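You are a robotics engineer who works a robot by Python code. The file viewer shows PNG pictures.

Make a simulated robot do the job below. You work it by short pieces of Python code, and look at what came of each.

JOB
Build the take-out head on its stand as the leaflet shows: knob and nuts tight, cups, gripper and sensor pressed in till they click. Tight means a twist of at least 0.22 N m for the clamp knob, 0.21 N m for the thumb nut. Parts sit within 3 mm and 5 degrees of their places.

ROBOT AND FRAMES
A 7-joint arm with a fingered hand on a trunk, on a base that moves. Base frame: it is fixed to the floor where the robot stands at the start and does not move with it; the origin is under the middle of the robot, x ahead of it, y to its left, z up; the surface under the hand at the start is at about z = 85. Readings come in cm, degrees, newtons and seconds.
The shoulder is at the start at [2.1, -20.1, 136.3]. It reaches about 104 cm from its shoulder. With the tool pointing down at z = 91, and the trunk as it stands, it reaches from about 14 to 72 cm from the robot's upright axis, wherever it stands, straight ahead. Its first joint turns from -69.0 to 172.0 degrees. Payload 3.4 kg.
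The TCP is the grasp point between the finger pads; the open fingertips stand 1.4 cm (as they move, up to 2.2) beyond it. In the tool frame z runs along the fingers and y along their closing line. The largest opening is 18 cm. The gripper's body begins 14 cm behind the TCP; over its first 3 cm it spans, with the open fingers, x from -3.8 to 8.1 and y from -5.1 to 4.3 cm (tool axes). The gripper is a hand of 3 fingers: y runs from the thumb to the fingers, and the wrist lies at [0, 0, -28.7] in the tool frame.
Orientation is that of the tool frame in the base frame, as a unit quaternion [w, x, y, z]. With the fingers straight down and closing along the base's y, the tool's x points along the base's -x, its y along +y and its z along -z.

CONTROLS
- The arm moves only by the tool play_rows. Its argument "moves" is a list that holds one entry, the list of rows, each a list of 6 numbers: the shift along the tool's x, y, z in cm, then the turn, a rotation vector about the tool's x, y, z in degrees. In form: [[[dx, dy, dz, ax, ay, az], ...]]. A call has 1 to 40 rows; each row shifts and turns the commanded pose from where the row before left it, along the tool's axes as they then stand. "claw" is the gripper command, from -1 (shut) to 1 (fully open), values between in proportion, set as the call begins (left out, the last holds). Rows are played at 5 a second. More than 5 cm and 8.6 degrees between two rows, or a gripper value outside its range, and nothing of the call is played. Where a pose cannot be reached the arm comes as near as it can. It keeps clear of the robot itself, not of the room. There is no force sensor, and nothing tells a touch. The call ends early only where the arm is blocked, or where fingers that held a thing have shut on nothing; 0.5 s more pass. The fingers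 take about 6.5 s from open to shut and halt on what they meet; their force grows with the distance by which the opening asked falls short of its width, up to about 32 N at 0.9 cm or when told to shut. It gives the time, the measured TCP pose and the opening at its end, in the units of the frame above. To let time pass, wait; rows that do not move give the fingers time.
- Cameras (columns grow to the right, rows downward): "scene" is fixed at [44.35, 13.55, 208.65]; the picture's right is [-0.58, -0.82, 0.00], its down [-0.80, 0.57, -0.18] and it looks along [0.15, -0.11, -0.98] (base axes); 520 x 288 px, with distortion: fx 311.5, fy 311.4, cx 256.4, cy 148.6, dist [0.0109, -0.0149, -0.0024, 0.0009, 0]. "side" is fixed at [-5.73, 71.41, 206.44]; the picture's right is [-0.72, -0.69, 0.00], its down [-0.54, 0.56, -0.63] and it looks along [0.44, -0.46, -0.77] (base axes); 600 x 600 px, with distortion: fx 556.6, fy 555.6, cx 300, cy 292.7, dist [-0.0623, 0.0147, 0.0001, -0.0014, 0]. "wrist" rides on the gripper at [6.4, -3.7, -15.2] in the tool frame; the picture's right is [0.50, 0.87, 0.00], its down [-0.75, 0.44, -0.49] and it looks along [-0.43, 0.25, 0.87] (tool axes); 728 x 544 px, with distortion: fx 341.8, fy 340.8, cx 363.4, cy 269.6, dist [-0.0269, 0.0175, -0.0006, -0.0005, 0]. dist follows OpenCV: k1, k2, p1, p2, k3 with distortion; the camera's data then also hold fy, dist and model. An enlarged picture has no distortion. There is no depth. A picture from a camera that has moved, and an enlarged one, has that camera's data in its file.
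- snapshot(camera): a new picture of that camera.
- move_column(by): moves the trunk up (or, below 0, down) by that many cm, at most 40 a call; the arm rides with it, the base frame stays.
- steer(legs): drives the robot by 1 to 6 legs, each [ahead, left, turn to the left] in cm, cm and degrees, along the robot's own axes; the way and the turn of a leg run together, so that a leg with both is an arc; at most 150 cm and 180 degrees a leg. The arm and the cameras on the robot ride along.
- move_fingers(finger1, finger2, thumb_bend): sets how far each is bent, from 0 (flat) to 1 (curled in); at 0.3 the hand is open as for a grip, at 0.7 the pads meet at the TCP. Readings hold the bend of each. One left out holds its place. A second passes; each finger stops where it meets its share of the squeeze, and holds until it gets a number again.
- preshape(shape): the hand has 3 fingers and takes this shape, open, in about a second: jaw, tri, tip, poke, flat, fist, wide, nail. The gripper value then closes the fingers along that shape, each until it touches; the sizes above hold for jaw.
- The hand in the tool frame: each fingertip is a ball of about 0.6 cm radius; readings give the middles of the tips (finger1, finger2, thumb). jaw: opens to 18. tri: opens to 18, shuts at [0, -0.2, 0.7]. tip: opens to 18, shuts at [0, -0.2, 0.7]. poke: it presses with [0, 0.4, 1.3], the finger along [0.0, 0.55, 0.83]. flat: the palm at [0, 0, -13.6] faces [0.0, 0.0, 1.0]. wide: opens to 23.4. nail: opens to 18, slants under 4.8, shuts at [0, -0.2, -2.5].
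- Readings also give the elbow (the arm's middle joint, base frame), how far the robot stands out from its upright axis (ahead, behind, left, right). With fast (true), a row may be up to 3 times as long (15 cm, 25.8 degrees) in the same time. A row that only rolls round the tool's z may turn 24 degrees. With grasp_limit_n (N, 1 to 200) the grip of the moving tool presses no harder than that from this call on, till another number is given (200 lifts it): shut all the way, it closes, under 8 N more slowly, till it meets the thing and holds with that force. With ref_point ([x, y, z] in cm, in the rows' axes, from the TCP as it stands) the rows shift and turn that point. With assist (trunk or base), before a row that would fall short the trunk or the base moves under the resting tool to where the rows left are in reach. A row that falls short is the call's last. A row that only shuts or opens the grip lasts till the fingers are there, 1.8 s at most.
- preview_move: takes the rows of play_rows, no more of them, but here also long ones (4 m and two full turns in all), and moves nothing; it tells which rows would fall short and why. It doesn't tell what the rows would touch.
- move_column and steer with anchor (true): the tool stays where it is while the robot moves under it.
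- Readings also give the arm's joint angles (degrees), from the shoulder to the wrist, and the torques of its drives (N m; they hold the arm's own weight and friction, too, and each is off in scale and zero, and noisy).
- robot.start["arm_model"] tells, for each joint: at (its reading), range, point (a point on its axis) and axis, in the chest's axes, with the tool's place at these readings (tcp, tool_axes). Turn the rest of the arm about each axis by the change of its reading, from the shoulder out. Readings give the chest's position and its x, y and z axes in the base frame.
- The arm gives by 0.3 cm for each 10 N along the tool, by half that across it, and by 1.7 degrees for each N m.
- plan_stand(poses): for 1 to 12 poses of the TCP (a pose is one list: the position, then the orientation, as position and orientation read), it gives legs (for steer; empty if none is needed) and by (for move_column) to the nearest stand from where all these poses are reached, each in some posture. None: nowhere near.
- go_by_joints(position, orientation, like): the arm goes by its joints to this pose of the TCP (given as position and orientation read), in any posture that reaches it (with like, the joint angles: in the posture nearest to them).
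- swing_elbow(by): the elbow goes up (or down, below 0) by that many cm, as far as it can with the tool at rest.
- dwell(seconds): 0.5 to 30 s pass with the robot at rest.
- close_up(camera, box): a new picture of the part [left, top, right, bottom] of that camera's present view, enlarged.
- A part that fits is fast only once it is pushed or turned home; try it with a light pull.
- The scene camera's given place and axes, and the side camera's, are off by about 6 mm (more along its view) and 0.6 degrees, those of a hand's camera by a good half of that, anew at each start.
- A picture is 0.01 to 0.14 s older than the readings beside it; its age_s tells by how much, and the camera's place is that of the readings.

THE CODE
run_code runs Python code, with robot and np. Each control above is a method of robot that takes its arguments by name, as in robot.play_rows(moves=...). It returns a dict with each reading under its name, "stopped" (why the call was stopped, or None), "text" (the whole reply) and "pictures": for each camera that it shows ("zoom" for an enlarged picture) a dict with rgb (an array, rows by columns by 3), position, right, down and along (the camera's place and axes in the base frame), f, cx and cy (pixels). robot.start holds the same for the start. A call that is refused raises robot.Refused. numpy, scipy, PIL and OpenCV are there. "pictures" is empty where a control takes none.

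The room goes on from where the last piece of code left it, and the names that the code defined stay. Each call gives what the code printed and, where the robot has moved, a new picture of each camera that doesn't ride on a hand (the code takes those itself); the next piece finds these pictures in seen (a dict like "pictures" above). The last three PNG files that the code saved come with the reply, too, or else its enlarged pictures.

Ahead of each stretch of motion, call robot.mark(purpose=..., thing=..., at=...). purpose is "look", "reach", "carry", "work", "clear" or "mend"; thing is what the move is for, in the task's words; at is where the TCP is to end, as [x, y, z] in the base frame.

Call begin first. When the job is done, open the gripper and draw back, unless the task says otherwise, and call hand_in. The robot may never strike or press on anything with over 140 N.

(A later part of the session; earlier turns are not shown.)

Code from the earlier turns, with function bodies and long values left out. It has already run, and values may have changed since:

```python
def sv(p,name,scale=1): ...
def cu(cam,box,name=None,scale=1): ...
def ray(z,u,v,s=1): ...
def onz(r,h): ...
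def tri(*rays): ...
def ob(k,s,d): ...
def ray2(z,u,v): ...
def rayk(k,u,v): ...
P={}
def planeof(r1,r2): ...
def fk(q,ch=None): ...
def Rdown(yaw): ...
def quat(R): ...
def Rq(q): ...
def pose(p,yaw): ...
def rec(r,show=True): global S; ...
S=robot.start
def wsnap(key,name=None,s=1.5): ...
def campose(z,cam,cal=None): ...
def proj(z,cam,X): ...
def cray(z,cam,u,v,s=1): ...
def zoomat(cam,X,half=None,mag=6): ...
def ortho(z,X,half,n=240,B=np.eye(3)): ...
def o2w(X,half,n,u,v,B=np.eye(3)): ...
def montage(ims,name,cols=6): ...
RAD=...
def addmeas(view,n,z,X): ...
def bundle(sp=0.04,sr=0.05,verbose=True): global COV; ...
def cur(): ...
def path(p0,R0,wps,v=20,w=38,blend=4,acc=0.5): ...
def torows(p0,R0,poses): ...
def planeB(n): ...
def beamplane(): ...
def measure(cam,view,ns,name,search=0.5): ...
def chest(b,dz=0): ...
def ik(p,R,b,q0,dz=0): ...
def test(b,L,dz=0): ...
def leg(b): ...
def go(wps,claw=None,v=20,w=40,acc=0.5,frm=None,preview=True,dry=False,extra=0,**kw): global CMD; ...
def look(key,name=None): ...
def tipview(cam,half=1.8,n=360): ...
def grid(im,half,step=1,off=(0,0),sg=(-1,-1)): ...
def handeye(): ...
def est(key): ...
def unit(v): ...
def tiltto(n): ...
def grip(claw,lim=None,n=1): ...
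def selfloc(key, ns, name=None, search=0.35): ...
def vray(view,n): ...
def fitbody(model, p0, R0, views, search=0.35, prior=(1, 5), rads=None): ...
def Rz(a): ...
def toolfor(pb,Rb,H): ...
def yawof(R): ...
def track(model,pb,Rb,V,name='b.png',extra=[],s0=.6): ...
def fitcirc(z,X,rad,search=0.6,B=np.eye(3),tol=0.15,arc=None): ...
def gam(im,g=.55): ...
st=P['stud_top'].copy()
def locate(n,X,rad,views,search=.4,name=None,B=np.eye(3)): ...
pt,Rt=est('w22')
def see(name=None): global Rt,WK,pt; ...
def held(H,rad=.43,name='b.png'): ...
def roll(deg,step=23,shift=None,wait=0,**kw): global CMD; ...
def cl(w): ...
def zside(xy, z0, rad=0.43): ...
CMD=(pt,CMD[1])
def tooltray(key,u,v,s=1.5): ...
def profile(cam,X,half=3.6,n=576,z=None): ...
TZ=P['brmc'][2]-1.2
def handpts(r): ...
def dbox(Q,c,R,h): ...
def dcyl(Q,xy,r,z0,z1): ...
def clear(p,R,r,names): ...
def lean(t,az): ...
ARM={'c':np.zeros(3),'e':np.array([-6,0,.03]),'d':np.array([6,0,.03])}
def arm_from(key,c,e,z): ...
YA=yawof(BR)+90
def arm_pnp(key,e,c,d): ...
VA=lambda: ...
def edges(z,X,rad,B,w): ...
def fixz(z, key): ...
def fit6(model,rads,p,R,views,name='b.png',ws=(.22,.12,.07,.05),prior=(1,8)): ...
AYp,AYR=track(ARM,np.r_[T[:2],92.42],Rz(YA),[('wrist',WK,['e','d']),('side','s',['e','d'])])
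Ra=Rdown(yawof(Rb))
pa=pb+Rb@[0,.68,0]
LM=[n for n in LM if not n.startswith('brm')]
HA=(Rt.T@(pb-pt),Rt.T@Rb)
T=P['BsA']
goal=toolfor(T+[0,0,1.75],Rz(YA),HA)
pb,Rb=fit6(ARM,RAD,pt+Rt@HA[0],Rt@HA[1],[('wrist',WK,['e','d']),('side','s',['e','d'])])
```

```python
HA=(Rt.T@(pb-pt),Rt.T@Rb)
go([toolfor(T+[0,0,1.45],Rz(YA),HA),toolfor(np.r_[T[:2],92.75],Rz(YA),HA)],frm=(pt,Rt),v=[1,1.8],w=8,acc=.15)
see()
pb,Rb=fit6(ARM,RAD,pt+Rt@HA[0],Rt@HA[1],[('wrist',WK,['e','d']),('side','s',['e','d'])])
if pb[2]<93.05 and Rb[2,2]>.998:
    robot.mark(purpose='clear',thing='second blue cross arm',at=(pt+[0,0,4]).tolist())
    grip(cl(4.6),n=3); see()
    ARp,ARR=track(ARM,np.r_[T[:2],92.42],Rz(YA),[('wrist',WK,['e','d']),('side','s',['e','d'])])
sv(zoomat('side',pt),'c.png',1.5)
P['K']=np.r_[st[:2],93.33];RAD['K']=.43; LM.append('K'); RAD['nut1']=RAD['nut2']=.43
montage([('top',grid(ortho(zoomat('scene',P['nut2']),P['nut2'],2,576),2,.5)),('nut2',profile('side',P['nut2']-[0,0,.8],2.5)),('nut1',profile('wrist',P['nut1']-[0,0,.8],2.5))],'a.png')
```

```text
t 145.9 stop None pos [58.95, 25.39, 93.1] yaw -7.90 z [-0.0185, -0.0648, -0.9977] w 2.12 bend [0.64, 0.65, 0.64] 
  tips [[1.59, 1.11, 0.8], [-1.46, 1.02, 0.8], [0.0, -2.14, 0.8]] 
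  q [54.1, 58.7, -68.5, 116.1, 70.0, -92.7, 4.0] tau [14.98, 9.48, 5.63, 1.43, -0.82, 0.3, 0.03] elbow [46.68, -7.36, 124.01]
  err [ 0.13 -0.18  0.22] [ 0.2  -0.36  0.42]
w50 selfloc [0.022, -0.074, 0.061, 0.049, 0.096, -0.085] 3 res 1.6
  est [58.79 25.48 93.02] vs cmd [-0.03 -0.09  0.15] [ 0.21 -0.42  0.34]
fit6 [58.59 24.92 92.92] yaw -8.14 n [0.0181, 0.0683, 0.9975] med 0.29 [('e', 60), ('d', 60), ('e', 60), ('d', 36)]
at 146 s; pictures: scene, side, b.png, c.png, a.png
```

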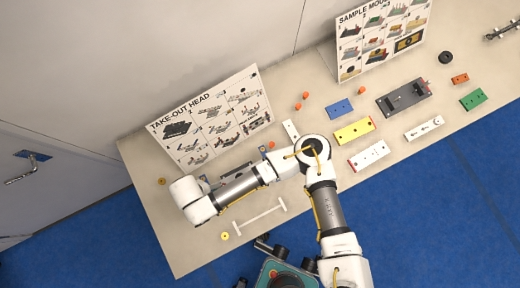

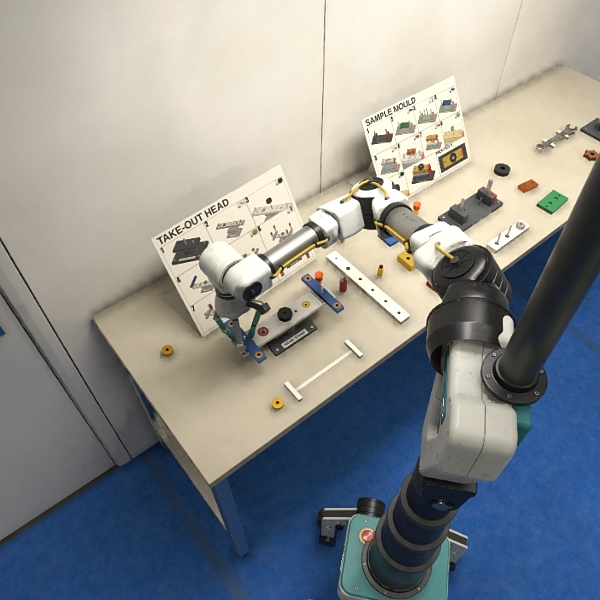

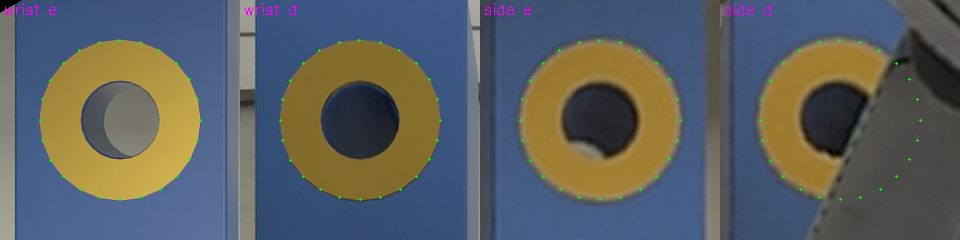

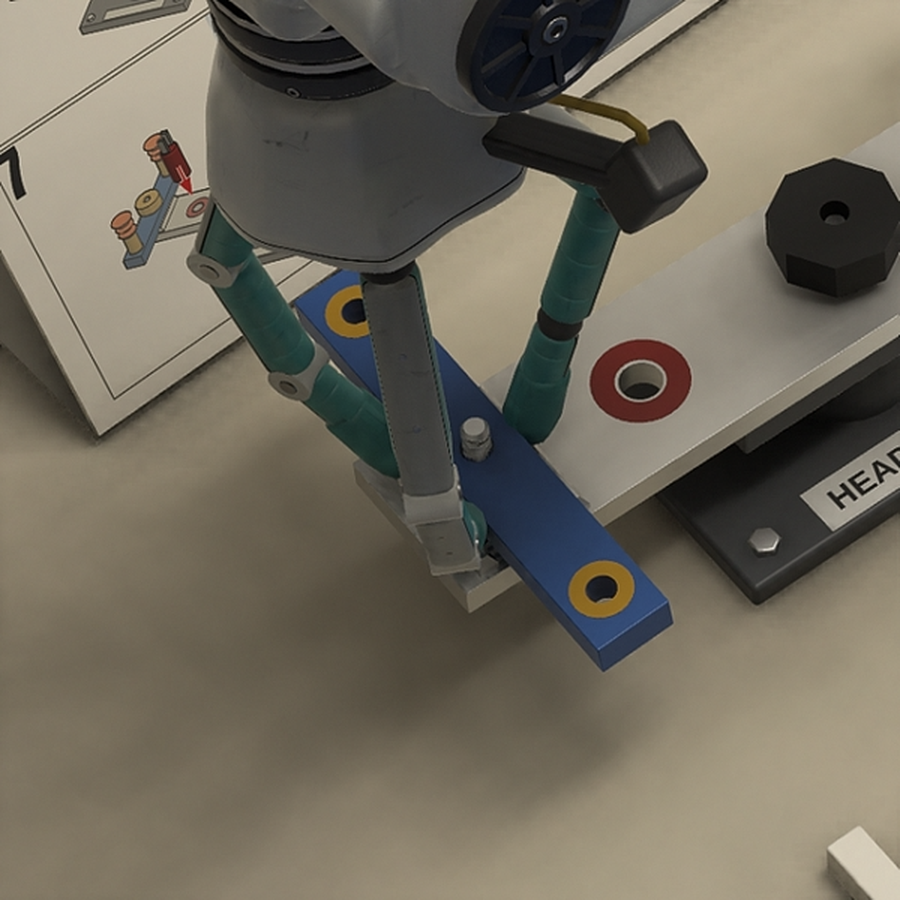

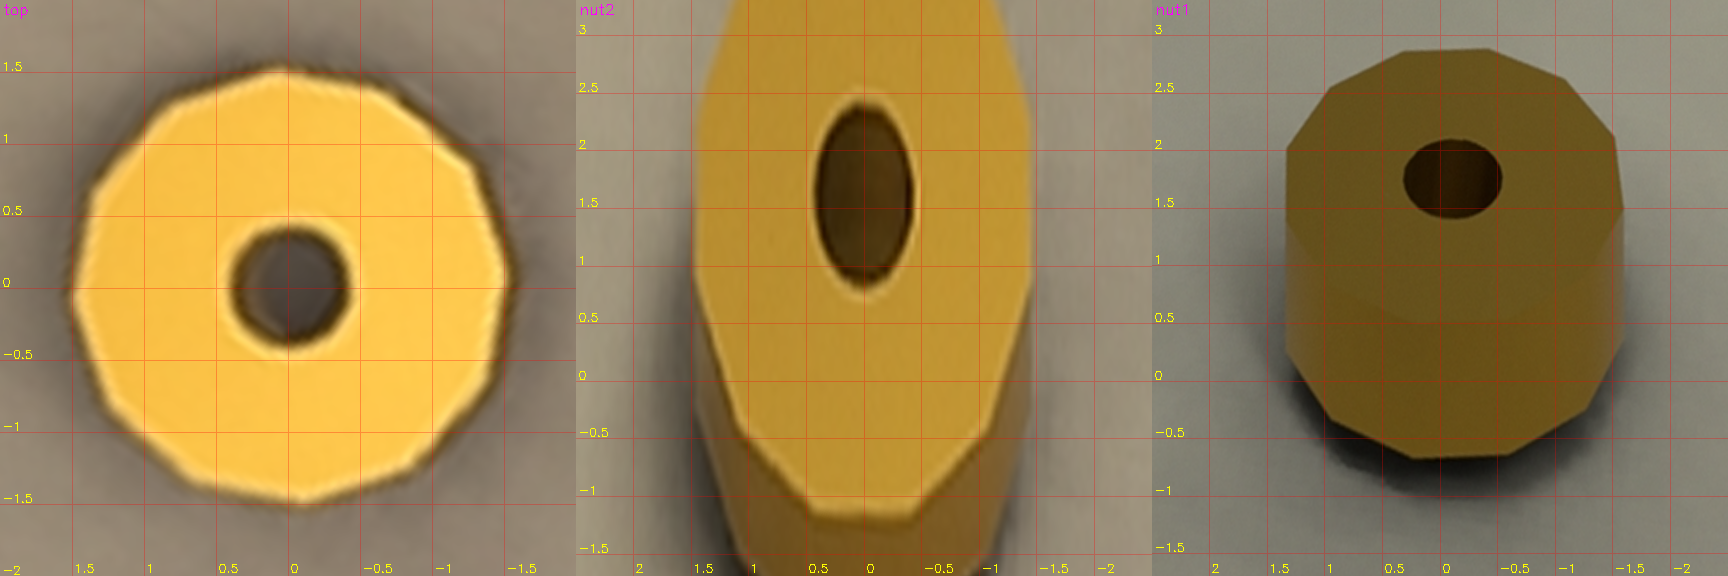

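```python
robot.mark(purpose='clear',thing='second blue cross arm',at=(pt+[0,0,4]).tolist())
grip(cl(4.6),n=3); see()
ARp,ARR=track(ARM,np.r_[T[:2],92.42],Rz(YA),[('wrist',WK,['e','d']),('side','s',['e','d'])])
assert abs(ARp[2]-92.4)<.1
for n,pp,RR in(('R',ARp,ARR),('Y',AYp,AYR)):
    for m in 'ed': P[n+m]=pp+Rz(yawof(RR))@ARM[m]; RAD[n+m]=.9
pn=P['nut1']+[0,0,.1]; Rn=Rdown(72)
robot.mark(purpose='reach',thing='thumb nut',at=pn.tolist())
go([(pt+[0,0,3.8],Rt),(pn+[-1.5,-.5,8],Rdown(62)),(pn+[0,0,2.5],Rn)],frm=(pt,Rt),v=[10,18,9],acc=.4)
see('a.png'); X,ims=locate('_n',P['nut1'],.43,[('wrist',WK),('side','s')],name='c.png')
```

```text
t 147.5 stop None pos [58.78, 25.59, 92.83] yaw -8.01 z [-0.0206, -0.0647, -0.9977] w 4.66 bend [0.6, 0.6, 0.6] 
  tips [[2.63, 1.53, 0.68], [-2.51, 1.52, 0.68], [0.07, -2.9, 0.69]] 
  q [54.0, 58.6, -68.7, 116.0, 69.8, -92.6, 4.0] tau [17.06, 10.24, 6.7, 2.05, -0.85, -0.07, 0.02] elbow [46.91, -7.0, 123.69]
w51 selfloc [-0.036, -0.087, -0.009, 0.007, -0.001, -0.02] 4 res 1.5
  est [58.8  25.51 92.81] vs cmd [-0.02 -0.05 -0.07] [ 0.17 -0.29  0.37]
body shift [-0.001, 0.0, 0.003, 0.001, 0.009, -0.013] res 0.6
pose [58.59 24.83 92.4 ] yaw -7.74 n [-0.0022, 0.0003, 1.0]
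t 151.1 stop None pos [74.46, 38.44, 89.52] yaw 71.70 z [-0.0065, -0.0047, -1.0] w 4.68 bend [0.6, 0.6, 0.6] 
  tips [[2.49, 1.45, 0.73], [-2.51, 1.52, 0.68], [0.07, -2.9, 0.69]] 
  q [67.4, 33.3, -76.9, 68.6, 72.3, -83.6, -95.8] tau [25.13, 4.61, 5.76, 1.64, -1.02, 0.05, -0.04] elbow [50.54, 10.75, 123.44]
  err [ 0.28 -0.19  0.09] [-0.27  0.37 -0.3 ]
w52 selfloc [0.023, -0.078, -0.007, 0.022, 0.007, 0.001] 1 res 1.3
  est [74.16 38.54 89.39] vs cmd [-0.02 -0.09 -0.04] [-0.28  0.29 -0.2 ]
_n [74.18 38.63 86.82] [0.004500298749764123, 0.004500298749795022]
at 151 s; pictures: scene, side, b.png, a.png, c.png
```

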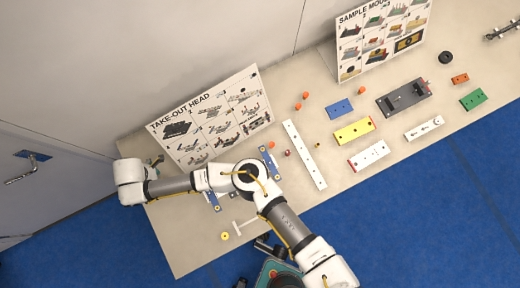

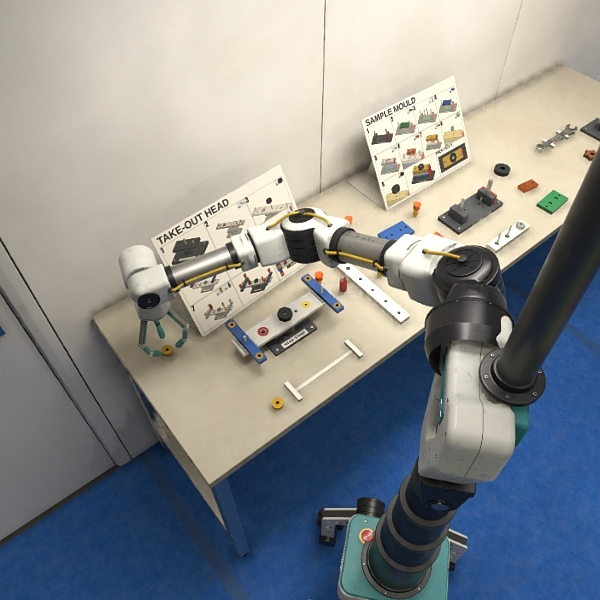

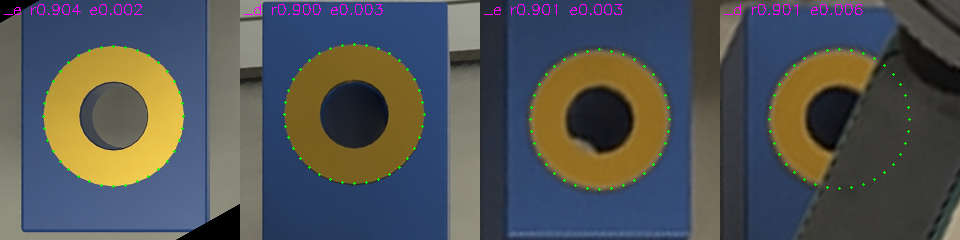

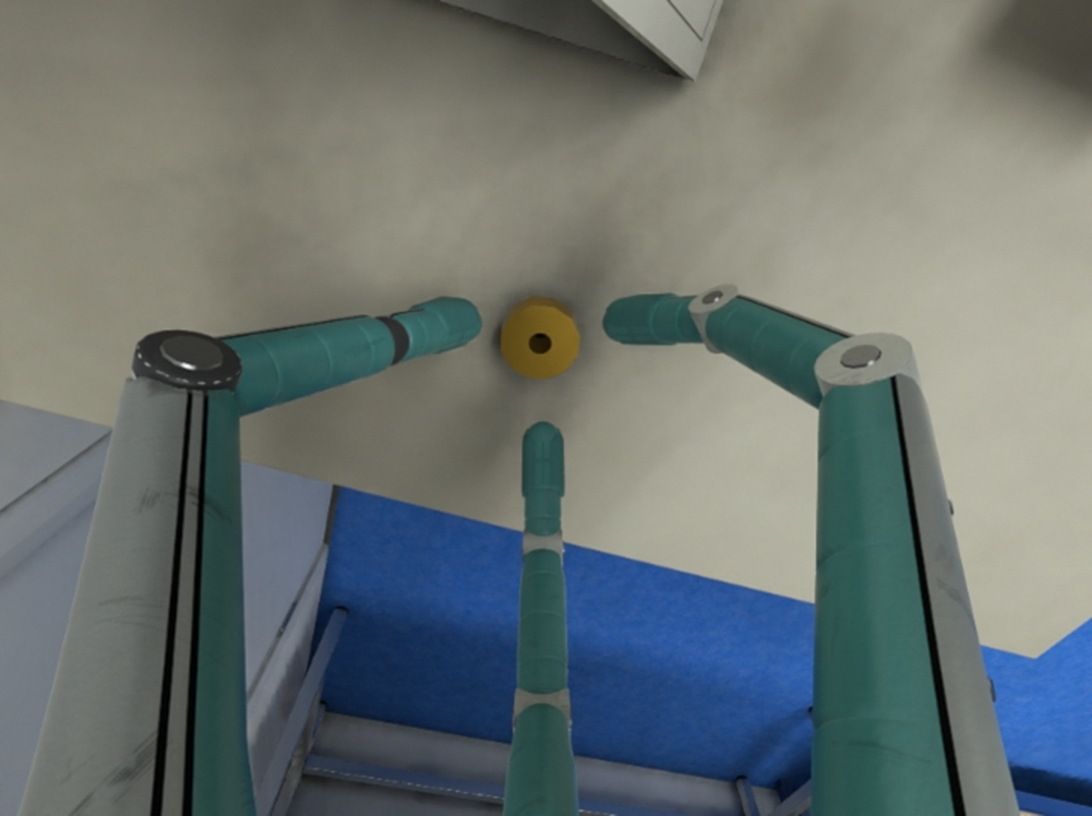

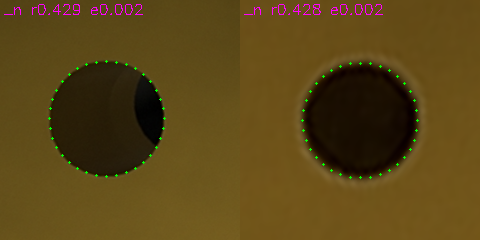

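```python
LM=[n for n in LM if n not in('nut1','BsA')]+['Re','Rd','Ye','Yd']
go([(P['nut1']+[0,0,.08],Rn)],frm=(pt,Rt),v=4,acc=.3)
grip(-1,16,n=3)
see(); X=held(Rt.T@(P['nut1']-pt),name='a.png'); HN=Rt.T@(X-pt)
assert np.linalg.norm(HN)<.35 and 2.2<S['width']<3.1
R1=Rdown(150); p1=T+[0,0,2.1]-R1@HN
robot.mark(purpose='carry',thing='thumb nut',at=(p1-[0,0,1.6]).tolist())
go([(pt+[-2,-1,7],Rdown(88)),(p1+[1,1,2.5],Rdown(140)),(p1+[0,0,1.2],Rdown(148)),(p1,R1)],frm=(pt,Rt),v=[13,18,8,4],acc=.4)
see(); X=held(HN); print('to stud',T-X)
```

```text
t 152.4 stop None pos [74.46, 38.68, 86.79] yaw 71.86 z [-0.004, 0.0021, -1.0] w 4.68 bend [0.6, 0.6, 0.6] 
  tips [[2.49, 1.45, 0.73], [-2.51, 1.52, 0.68], [0.07, -2.9, 0.69]] 
  q [65.6, 31.9, -77.1, 65.7, 71.3, -80.8, -97.0] tau [24.77, 4.02, 5.72, 1.19, -1.05, 0.06, -0.04] elbow [50.58, 11.43, 122.26]
  err [ 0.28  0.05 -0.12] [ 0.12  0.23 -0.14]
t 154.2 stop None pos [74.3, 38.74, 86.92] yaw 71.86 z [-0.004, 0.0021, -1.0] w 2.57 bend [0.65, 0.64, 0.65] 
  tips [[1.66, 0.97, 0.67], [-1.55, 0.95, 0.74], [0.01, -1.65, 0.56]] 
  q [65.5, 32.0, -77.1, 65.9, 71.2, -80.8, -96.9] tau [25.55, 4.81, 5.75, 1.81, -0.99, -0.01, 0.01] elbow [50.6, 11.61, 122.44]
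w53 selfloc [0.0, 0.0, 0.0, 0.0, 0.0, 0.0] 0 res 0.0
  est [74.21 38.82 86.84] vs cmd [ 0.03  0.19 -0.07] [ 0.25  0.21 -0.17]
_k [74.05 38.79 86.91] [0.014964839690864814, 0.014964839690867492] in tool [ 0.07  0.14 -0.07]
t 157.7 stop None pos [58.67, 24.91, 95.94] yaw -210.13 z [0.0039, -0.001, -1.0] w 2.58 bend [0.65, 0.64, 0.65] 
  tips [[1.59, 0.99, 0.7], [-1.55, 0.95, 0.74], [0.0, -1.62, 0.64]] 
  q [64.8, 65.1, -78.6, 121.2, 74.4, -85.7, -152.2] tau [15.64, 9.04, 6.62, 1.28, -1.07, 0.07, -0.01] elbow [46.89, -9.67, 128.3]
  err [ 0.05 -0.13  0.03] [-0.06 -0.22 -0.13]
w54 selfloc [0.069, 0.036, 0.012, -0.036, 0.058, -0.085] 5 res 1.4
  est [58.55 24.84 95.86] vs cmd [-0.07 -0.2  -0.06] [-0.08 -0.25 -0.12]
_k [58.46 24.69 95.84] [0.007458869652794723, 0.007458869652797944] in tool [-0.01  0.18  0.02]
to stud [ 0.16  0.19 -1.95]
at 158 s; pictures: scene, side, a.png, b.png
```

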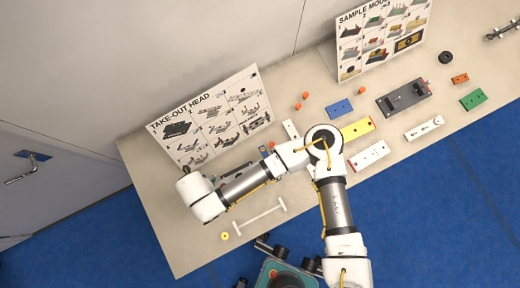

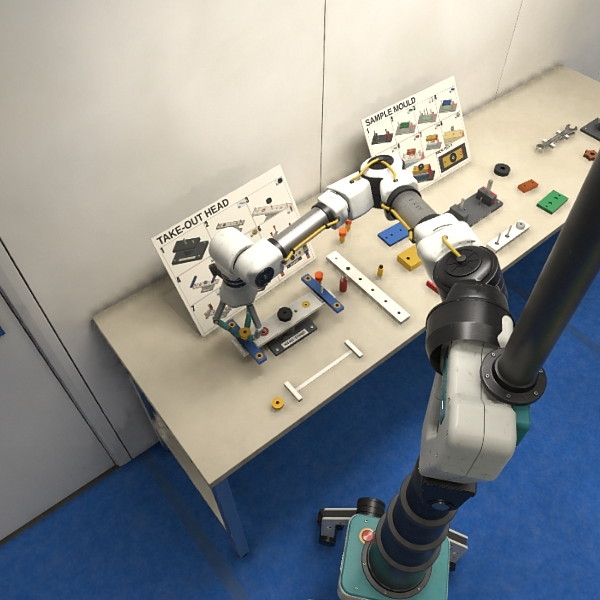

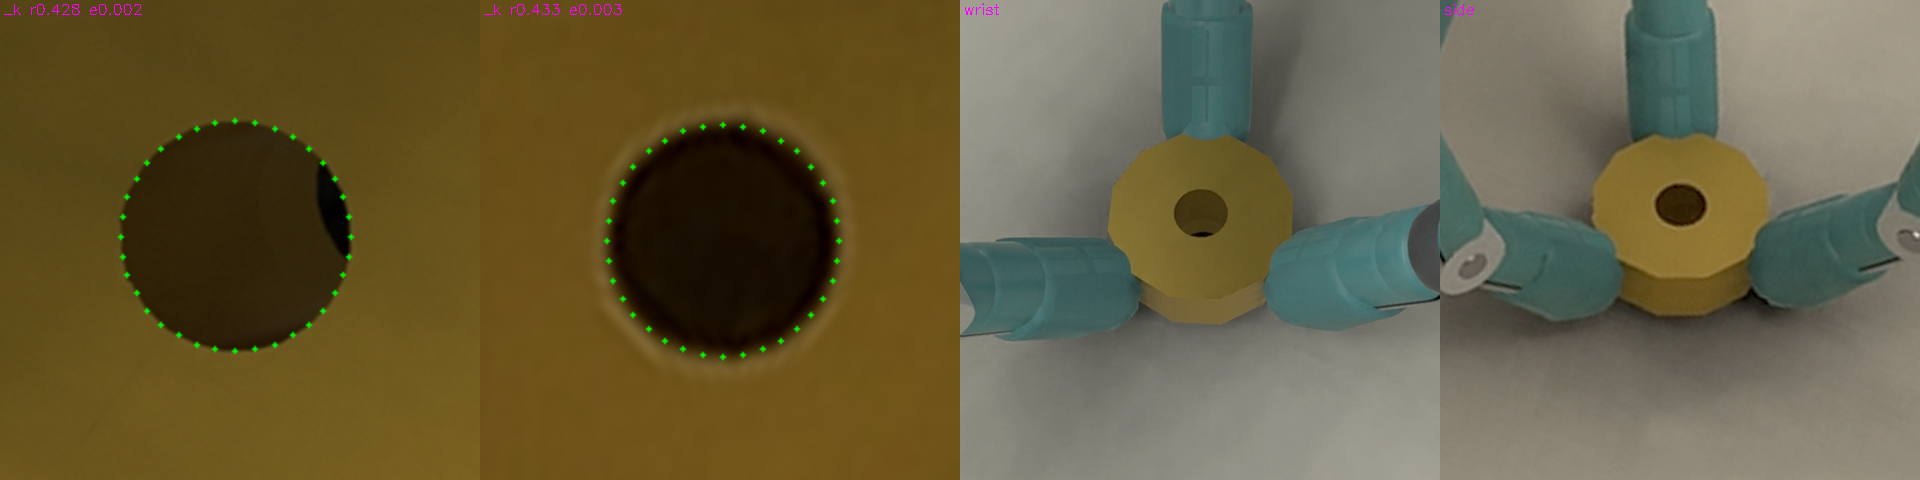

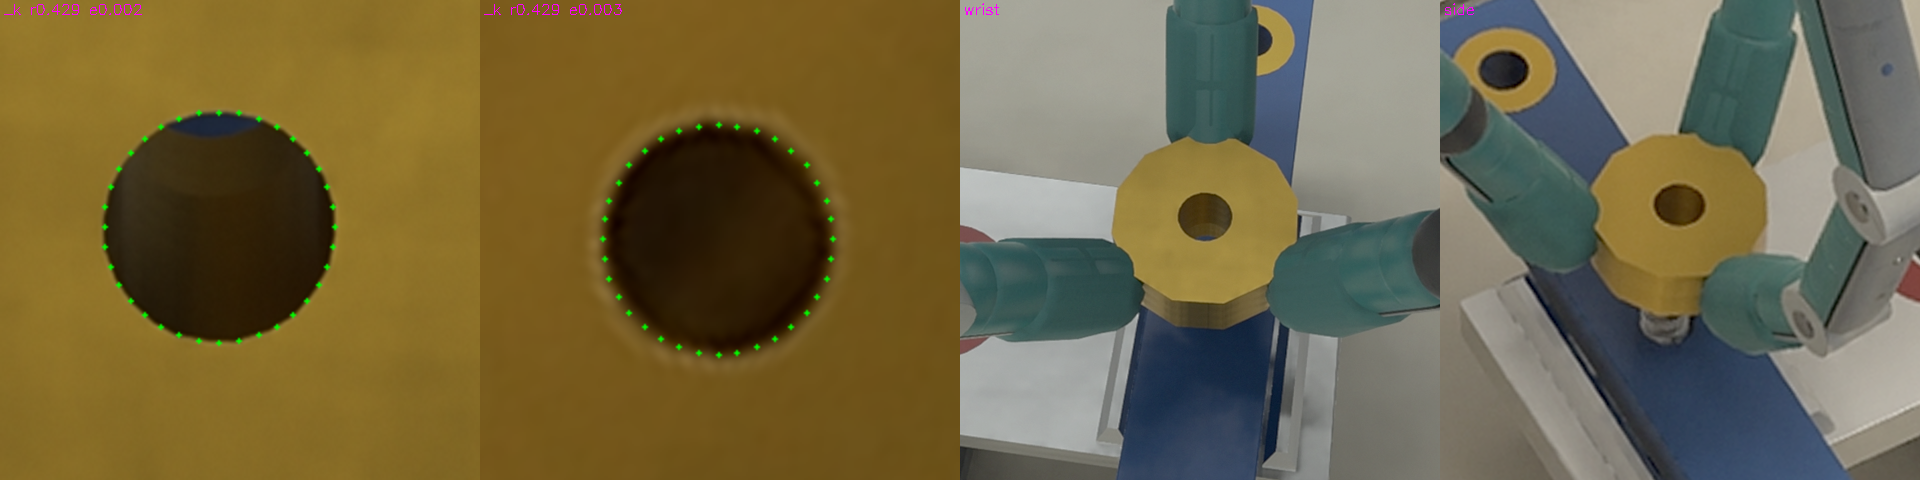

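```python
NUT={'h':np.zeros(3)}
X2,Rn2=fit6(NUT,{'h':.43},X,np.eye(3),[('wrist',WK,['h']),('side','s',['h'])],name=None,ws=(.08,.05,.04))
HN=Rt.T@(X-pt); R1=Rdown(158); off=-Rn2[:,2]*0.8;off[2]=0
go([(np.r_[T[:2],X[2]-.15]-off-Rdown(152)@HN,Rdown(152)),(np.r_[T[:2],94.27]-R1@HN,R1)],frm=(pt,Rt),v=[.8,1.5],acc=.15)
see(); X=held(HN); zside(T,X[2])
```

```text
fit6 [58.45 24.68 95.84] yaw -0.01 n [-0.0157, -0.0119, 0.9998] med 0.4 [('h', 60), ('h', 60)]
t 159.6 stop None pos [58.93, 24.95, 94.35] yaw -201.68 z [-0.002, 0.0004, -1.0] w 2.54 bend [0.65, 0.64, 0.65] 
  tips [[1.59, 0.99, 0.7], [-1.55, 0.95, 0.74], [-0.06, -1.74, 0.65]] 
  q [63.9, 64.3, -79.5, 119.7, 73.6, -84.3, -161.2] tau [15.92, 7.68, 6.44, 1.33, -0.7, 0.17, -0.04] elbow [46.89, -9.17, 127.97]
  err [ 0.25 -0.09  0.06] [0.02 0.11 0.32]
w55 selfloc [-0.011, -0.126, 0.051, 0.009, -0.038, 0.057] 8 res 2.1
  est [58.69 25.03 94.38] vs cmd [ 0.01 -0.01  0.09] [-0.04  0.23  0.3 ]
_k [58.61 24.89 94.38] [0.0032822082266365945, 0.0032822082266342886] in tool [-0.02  0.16  0.  ]
height 94.379 0.004
at 160 s; pictures: scene, side, b.png
```

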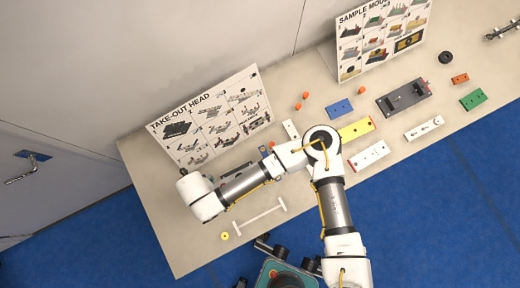

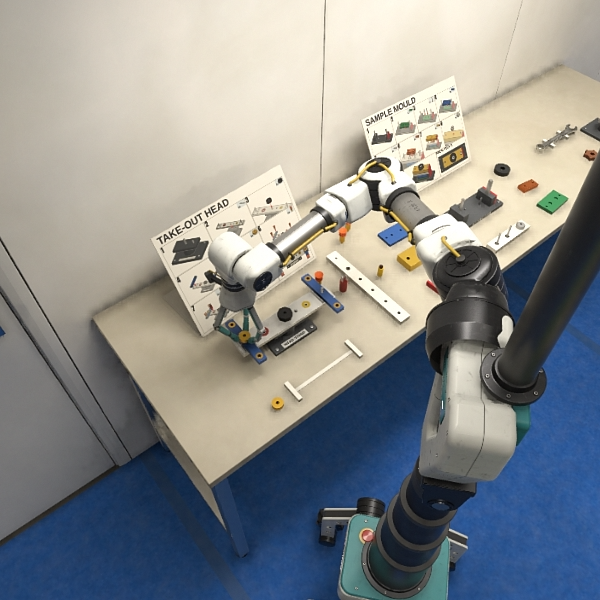

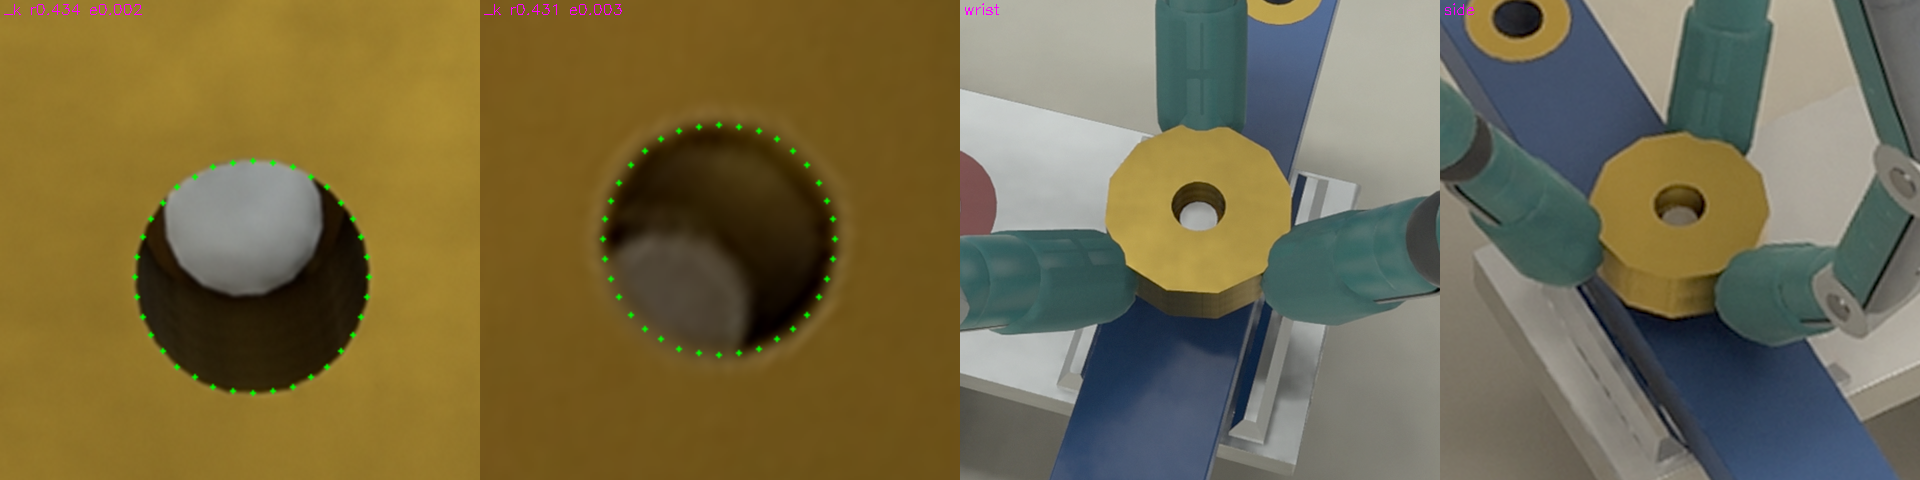

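```python
robot.mark(purpose='work',thing='thumb nut',at=np.r_[T[:2],94.05].tolist())
roll(325,shift=[-.06,-.11,-.1])
see(); X=held(HN); zside(T,X[2])
```

```text
t 163.1 stop None pos [58.81, 25.06, 94.31] yaw -166.45 z [-0.0025, 0.0037, -1.0] w 2.52 bend [0.65, 0.64, 0.65] 
  tips [[1.59, 0.99, 0.7], [-1.72, 1.02, 0.69], [0.04, -1.68, 0.7]] 
  q [47.7, 61.4, -60.1, 119.6, 69.2, -91.9, 161.1] tau [14.34, 13.99, 6.1, 1.66, -0.85, -0.31, 0.09] elbow [45.21, -9.23, 123.37]
w56 selfloc [0.014, -0.027, 0.031, -0.018, -0.015, -0.044] 9 res 1.0
  est [58.62 25.   94.29] vs cmd [-0.01  0.07  0.1 ] [0.17 0.1  0.46]
_k [58.61 24.89 94.28] [0.003184445584133513, 0.003184445584139033] in tool [-0.03  0.11  0.02]
height 94.267 0.004
at 163 s; pictures: scene, side, b.png
```

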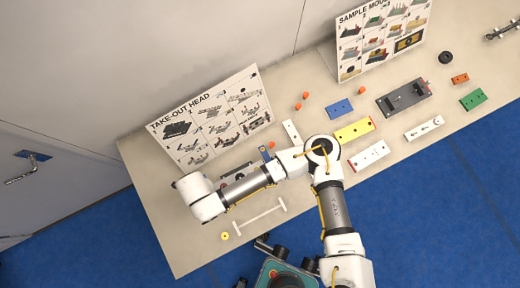

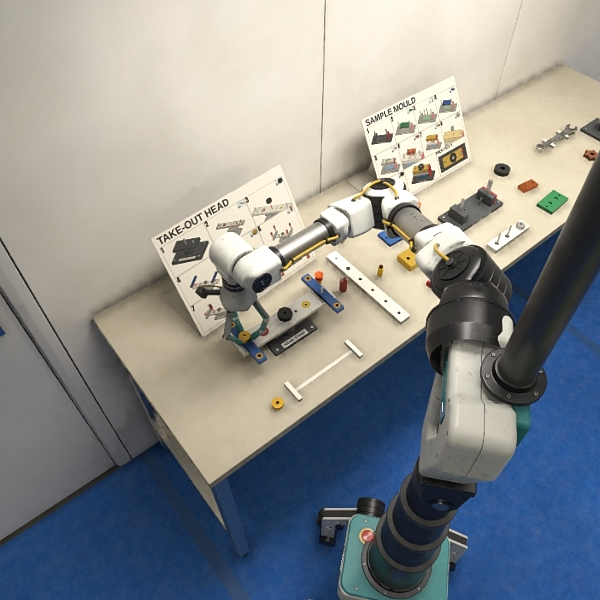

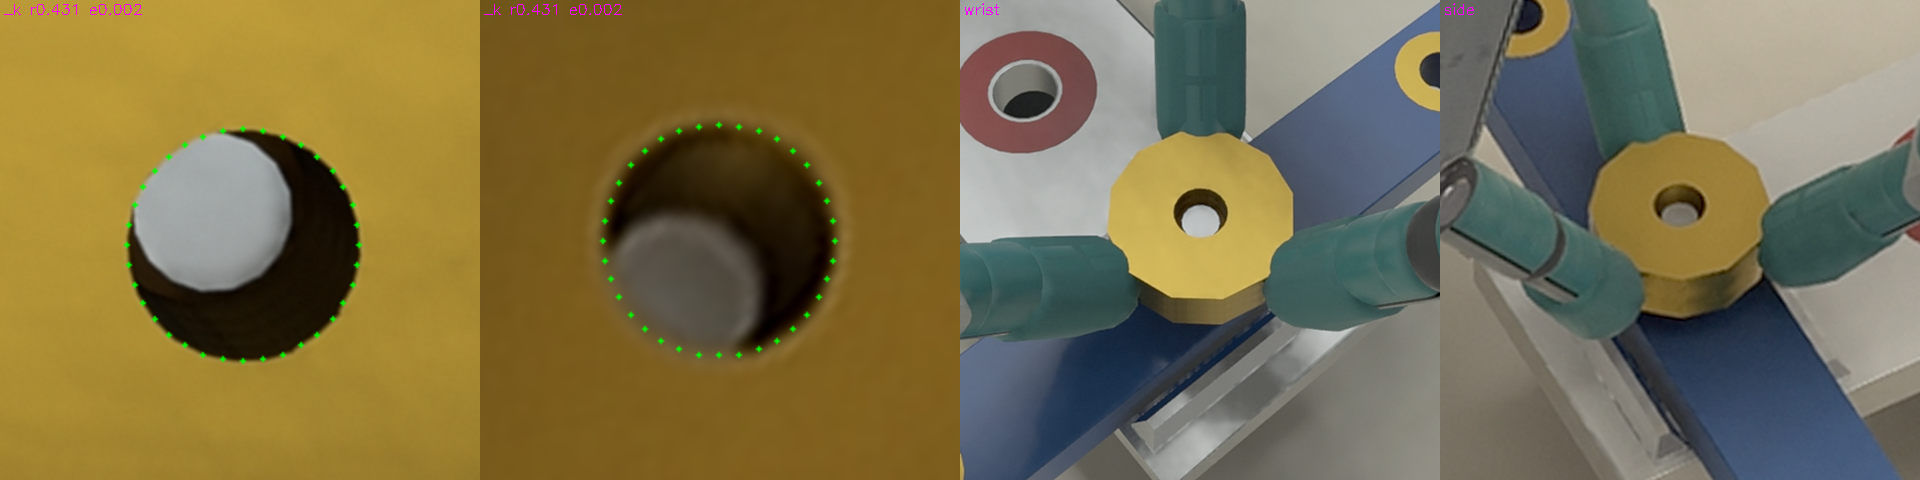

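```python
def regrip(T,ztop,back,force=20):
    global CMD
    grip(cl(4.2),n=2); see(); CMD=(pt,CMD[1])
    back=min(back,S['joint angles'][6]+163)
    roll(-back,shift=np.r_[T[:2],ztop+.06]-pt); grip(-1,force,n=2); return back
def stroke(T,ztop):
    b=regrip(T,ztop,325); a=min(325,163-S['joint angles'][6]); roll(a,shift=[0,0,-.05]); return zside(T,ztop-.11)
zt=stroke(T,94.267); assert zt>94.14 and S['joint torques'][6]<.2
zt=stroke(T,zt)
see(); X=held(HN)
```

```text
t 164.4 stop None pos [58.8, 24.89, 94.28] yaw -166.45 z [-0.0022, 0.0018, -1.0] w 4.19 bend [0.61, 0.61, 0.61] 
  tips [[2.35, 1.37, 0.69], [-2.35, 1.37, 0.7], [0.04, -2.67, 0.67]] 
  q [47.7, 61.4, -60.1, 119.6, 69.1, -91.9, 161.1] tau [15.93, 11.93, 6.69, 1.89, -0.92, 0.02, 0.02] elbow [45.21, -9.23, 123.37]
w57 selfloc [-0.043, 0.009, 0.061, 0.063, -0.009, -0.035] 10 res 1.4
  est [58.61 24.92 94.24] vs cmd [-0.01 -0.01  0.05] [0.13 0.13 0.54]
t 168.0 stop None pos [58.87, 24.77, 94.42] yaw -202.73 z [0.0, -0.0, -1.0] w 4.2 bend [0.61, 0.61, 0.61] 
  tips [[2.35, 1.37, 0.69], [-2.35, 1.37, 0.7], [0.04, -2.67, 0.67]] 
  q [64.1, 64.7, -80.1, 119.9, 73.4, -83.7, -160.1] tau [16.1, 9.25, 6.71, 1.4, -0.94, 0.04, -0.04] elbow [46.72, -9.46, 128.29]
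t 169.8 stop None pos [58.86, 24.82, 94.4] yaw -202.73 z [-0.0016, 0.0024, -1.0] w 2.59 bend [0.65, 0.65, 0.64] 
  tips [[1.53, 0.83, 0.71], [-1.62, 1.0, 0.7], [0.05, -1.8, 0.68]] 
  q [64.1, 64.7, -80.1, 119.9, 73.4, -83.6, -160.1] tau [16.14, 10.6, 6.57, 1.11, -1.14, -0.28, -0.01] elbow [46.72, -9.46, 128.29]
t 173.4 stop None pos [58.81, 24.87, 94.28] yaw -165.98 z [-0.0025, 0.0037, -1.0] w 2.65 bend [0.65, 0.65, 0.64] 
  tips [[1.56, 0.88, 0.59], [-1.59, 0.91, 0.69], [0.05, -1.86, 0.55]] 
  q [47.9, 61.6, -60.4, 119.6, 69.4, -91.6, 160.4] tau [16.14, 15.08, 7.35, 1.83, -1.64, -0.64, 0.04] elbow [45.37, -9.17, 123.19]
height 94.153 0.004
t 174.8 stop None pos [58.77, 24.71, 94.39] yaw -165.64 z [-0.0003, 0.002, -1.0] w 4.11 bend [0.61, 0.61, 0.61] 
  tips [[2.26, 1.35, 0.71], [-2.26, 1.3, 0.74], [0.01, -2.68, 0.81]] 
  q [48.1, 61.7, -60.4, 119.7, 69.4, -91.8, 160.2] tau [15.82, 11.78, 6.38, 1.92, -0.99, 0.03, -0.02] elbow [45.37, -9.17, 123.19]
w58 selfloc [0.033, 0.047, 0.051, -0.002, -0.027, 0.015] 10 res 1.1
  est [58.67 24.81 94.39] vs cmd [ 0.06 -0.07  0.12] [0.14 0.06 0.42]
t 178.6 stop None pos [58.73, 24.89, 94.07] yaw -202.60 z [-0.0039, 0.0008, -1.0] w 4.12 bend [0.61, 0.61, 0.61] 
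  tips [[2.48, 1.24, 0.73], [-2.26, 1.3, 0.74], [0.01, -2.68, 0.81]] 
  q [64.6, 64.6, -80.9, 119.7, 73.5, -83.3, -160.3] tau [15.28, 9.15, 6.75, 1.57, -1.06, 0.08, 0.06] elbow [46.87, -9.56, 128.26]
t 180.2 stop None pos [58.71, 24.94, 94.02] yaw -202.60 z [-0.0039, 0.0008, -1.0] w 2.49 bend [0.65, 0.65, 0.65] 
  tips [[1.71, 0.9, 0.64], [-1.56, 0.93, 0.74], [0.01, -1.82, 0.7]] 
  q [64.6, 64.6, -80.9, 119.8, 73.4, -83.3, -160.2] tau [16.31, 10.66, 6.87, 1.19, -1.05, -0.39, 0.01] elbow [46.87, -9.56, 128.26]
t 183.8 stop None pos [58.8, 24.81, 93.97] yaw -165.52 z [-0.0005, 0.004, -1.0] w 2.49 bend [0.65, 0.65, 0.64] 
  tips [[1.52, 0.86, 0.7], [-1.56, 0.93, 0.74], [0.01, -1.82, 0.7]] 
  q [46.6, 61.3, -59.5, 119.6, 68.4, -91.7, 160.0] tau [15.83, 15.45, 6.75, 2.12, -1.37, -0.37, 0.07] elbow [45.07, -9.23, 123.21]
rejected s _z 0.4047427402967277 0.008081365234146926
w59 selfloc [0.017, -0.084, -0.1, 0.069, 0.009, 0.008] 8 res 1.7
  est [58.62 24.89 93.93] vs cmd [ 0.01  0.01 -0.23] [ 0.23 -0.03  0.37]
_k [58.61 24.88 94.04] [0.0004817907260716806, 0.0004817907260626484] in tool [-0.02 -0.   -0.1 ]
at 184 s; pictures: scene, side, b.png
```

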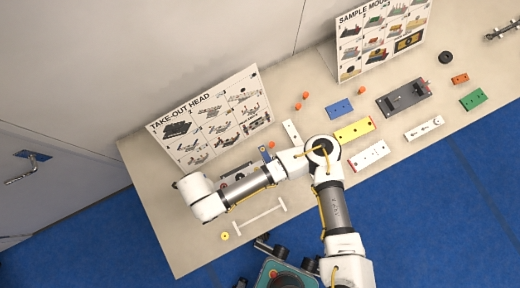

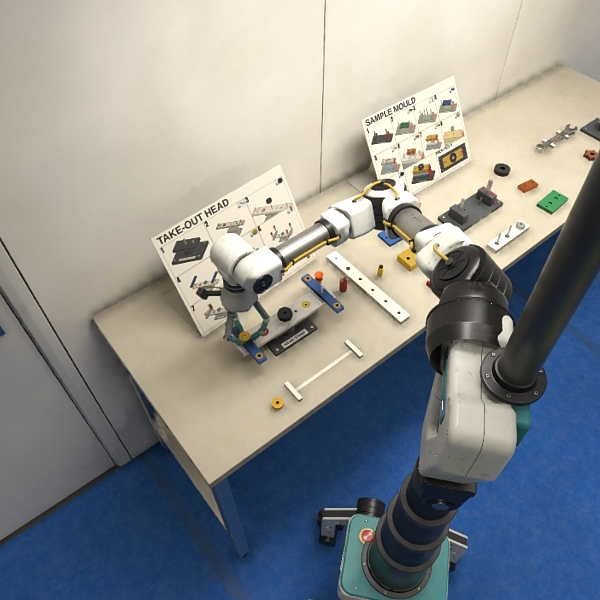

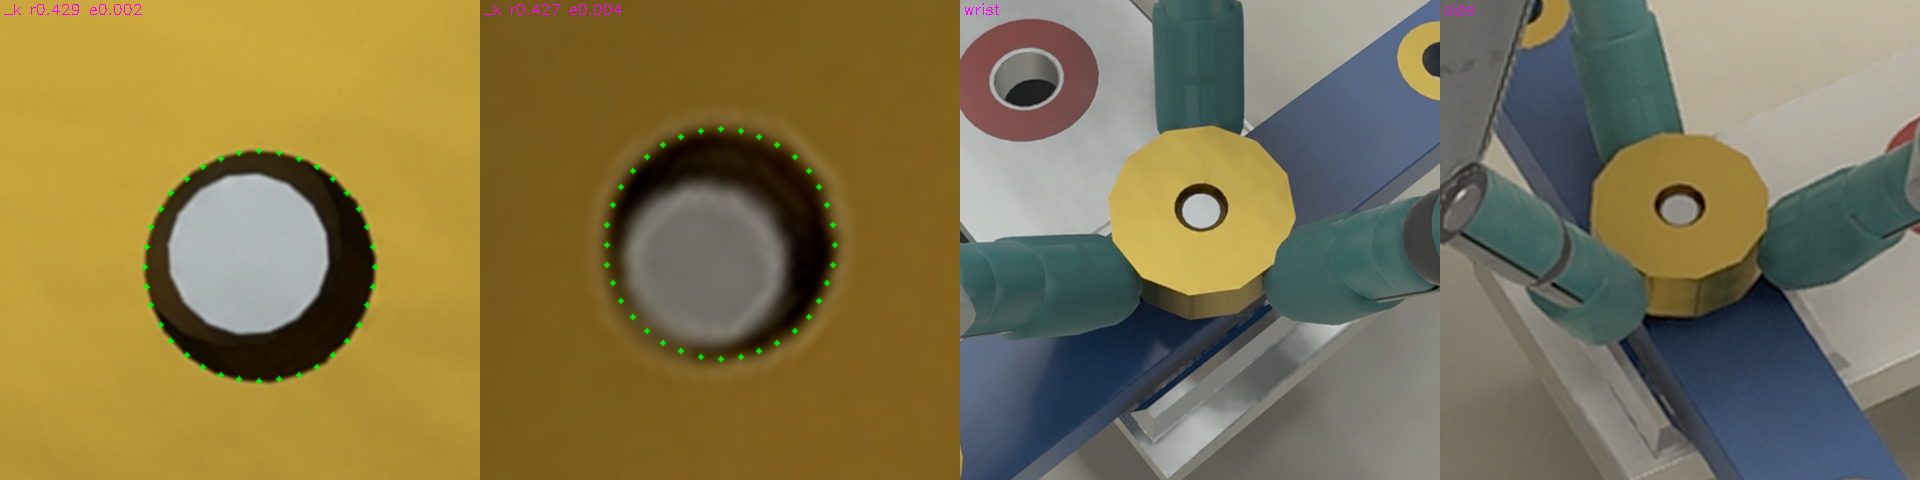

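```python
regrip(T,94.06,325,24)
tot=0
for a in (155,20,20,20,30,30):
    r=roll(a); tot+=a
    if r['joint torques'][6]>0.3: break
print(tot); see(); X=held(HN)
```

```text
t 185.2 stop None pos [58.9, 24.71, 94.11] yaw -165.52 z [-0.0005, 0.004, -1.0] w 4.06 bend [0.61, 0.61, 0.61] 
  tips [[2.23, 1.44, 0.72], [-2.31, 1.2, 0.81], [-0.08, -2.68, 0.72]] 
  q [46.7, 61.4, -59.5, 119.7, 68.5, -91.8, 160.0] tau [15.58, 11.9, 6.28, 1.96, -0.92, 0.0, -0.02] elbow [44.8, -9.32, 122.89]
w60 selfloc [-0.014, -0.004, 0.038, -0.04, -0.004, -0.007] 10 res 1.0
  est [58.62 24.81 94.02] vs cmd [ 0.01 -0.07 -0.14] [ 0.22 -0.05  0.46]
t 188.8 stop None pos [58.64, 24.92, 94.25] yaw -202.60 z [0.0, -0.0, -1.0] w 4.06 bend [0.61, 0.61, 0.61] 
  tips [[2.23, 1.44, 0.72], [-2.31, 1.2, 0.81], [-0.08, -2.68, 0.72]] 
  q [64.7, 64.5, -81.0, 120.0, 73.1, -83.4, -160.0] tau [16.17, 7.9, 6.9, 1.19, -0.85, 0.08, -0.05] elbow [46.64, -9.02, 128.28]
t 190.7 stop None pos [58.7, 24.97, 94.16] yaw -202.60 z [0.0, -0.0, -1.0] w 2.63 bend [0.65, 0.65, 0.64] 
  tips [[1.65, 0.95, 0.73], [-1.64, 0.85, 0.74], [-0.08, -1.59, 0.6]] 
  q [64.6, 64.5, -81.0, 119.9, 73.1, -83.3, -159.9] tau [15.77, 10.5, 6.41, 0.94, -1.05, -0.68, 0.0] elbow [46.64, -9.02, 128.28]
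t 192.7 stop None pos [58.84, 24.63, 94.04] yaw 2.41 z [-0.002, -0.002, -1.0] w 2.57 bend [0.65, 0.65, 0.65] 
  tips [[1.79, 0.56, 0.63], [-1.37, 1.15, 0.78], [-0.03, -1.48, 0.61]] 
  q [57.7, 63.8, -72.6, 119.9, 71.7, -86.7, -6.0] tau [17.12, 7.08, 7.95, 2.26, -1.0, 0.63, 0.17] elbow [46.31, -9.47, 126.35]
t 193.6 stop None pos [58.55, 24.64, 94.16] yaw -17.49 z [-0.0006, -0.004, -1.0] w 2.6 bend [0.65, 0.65, 0.65] 
  tips [[1.87, 0.49, 0.62], [-1.37, 1.15, 0.78], [-0.03, -1.48, 0.61]] 
  q [56.2, 63.5, -71.0, 120.0, 71.3, -87.5, 13.8] tau [18.62, 6.87, 8.11, 2.0, -1.22, 1.04, 0.28] elbow [46.48, -9.44, 125.7]
t 194.4 stop None pos [58.63, 24.15, 94.04] yaw -38.07 z [-0.0052, -0.0088, -0.9999] w 1.3 bend [0.77, 0.73, 0.66] 
  tips [[-2.05, 0.35, -0.53], [-0.59, -1.21, 0.12], [0.08, -1.09, 0.33]] 
  q [54.7, 63.4, -69.3, 119.9, 71.0, -88.5, 33.9] tau [20.35, 1.65, 9.42, 2.66, -2.12, 2.86, 0.09] elbow [45.92, -9.49, 125.79]
t 195.3 stop None pos [58.79, 24.21, 94.29] yaw -57.90 z [0.0031, -0.0109, -0.9999] w 0.68 bend [0.76, 0.73, 0.65] 
  tips [[-1.71, 0.1, 0.14], [-0.5, -1.17, 0.18], [0.11, -1.49, 0.64]] 
  q [53.4, 62.9, -67.5, 120.0, 70.3, -89.7, 53.9] tau [18.12, 1.87, 8.28, 2.85, -1.6, 2.76, 0.2] elbow [46.13, -9.31, 125.3]
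t 196.3 stop None pos [58.19, 24.3, 94.1] yaw -87.65 z [-0.0041, -0.0072, -1.0] w 0.79 bend [0.78, 0.73, 0.65] 
  tips [[-2.24, -0.3, -0.12], [-0.69, -1.76, 0.15], [0.01, -1.22, 0.52]] 
  q [52.2, 62.8, -66.4, 120.0, 70.4, -89.7, 83.4] tau [21.93, 5.19, 10.66, 0.98, -4.36, 3.28, 0.3] elbow [45.74, -9.39, 124.64]
t 197.4 stop None pos [58.26, 25.01, 94.19] yaw -117.58 z [-0.0079, -0.0024, -1.0] w 1.0 bend [0.77, 0.73, 0.65] 
  tips [[-2.01, -0.12, -0.09], [-0.44, -1.38, 0.08], [-0.08, -1.31, 0.39]] 
  q [50.0, 61.9, -63.3, 119.8, 70.0, -90.8, 113.0] tau [19.45, 15.85, 8.6, -1.02, -4.83, 0.09, 0.01] elbow [45.58, -9.1, 123.97]
275
w61 selfloc [0.064, 0.108, -0.016, 0.014, -0.001, -0.029] 9 res 2.6
  est [58.12 24.97 94.21] vs cmd [-0.49  0.09  0.09] [-0.06  0.46  0.39]
_k [58.6  24.97 94.18] one view in tool [0.22 0.42 0.02]
at 197 s; pictures: scene, side, b.png
```

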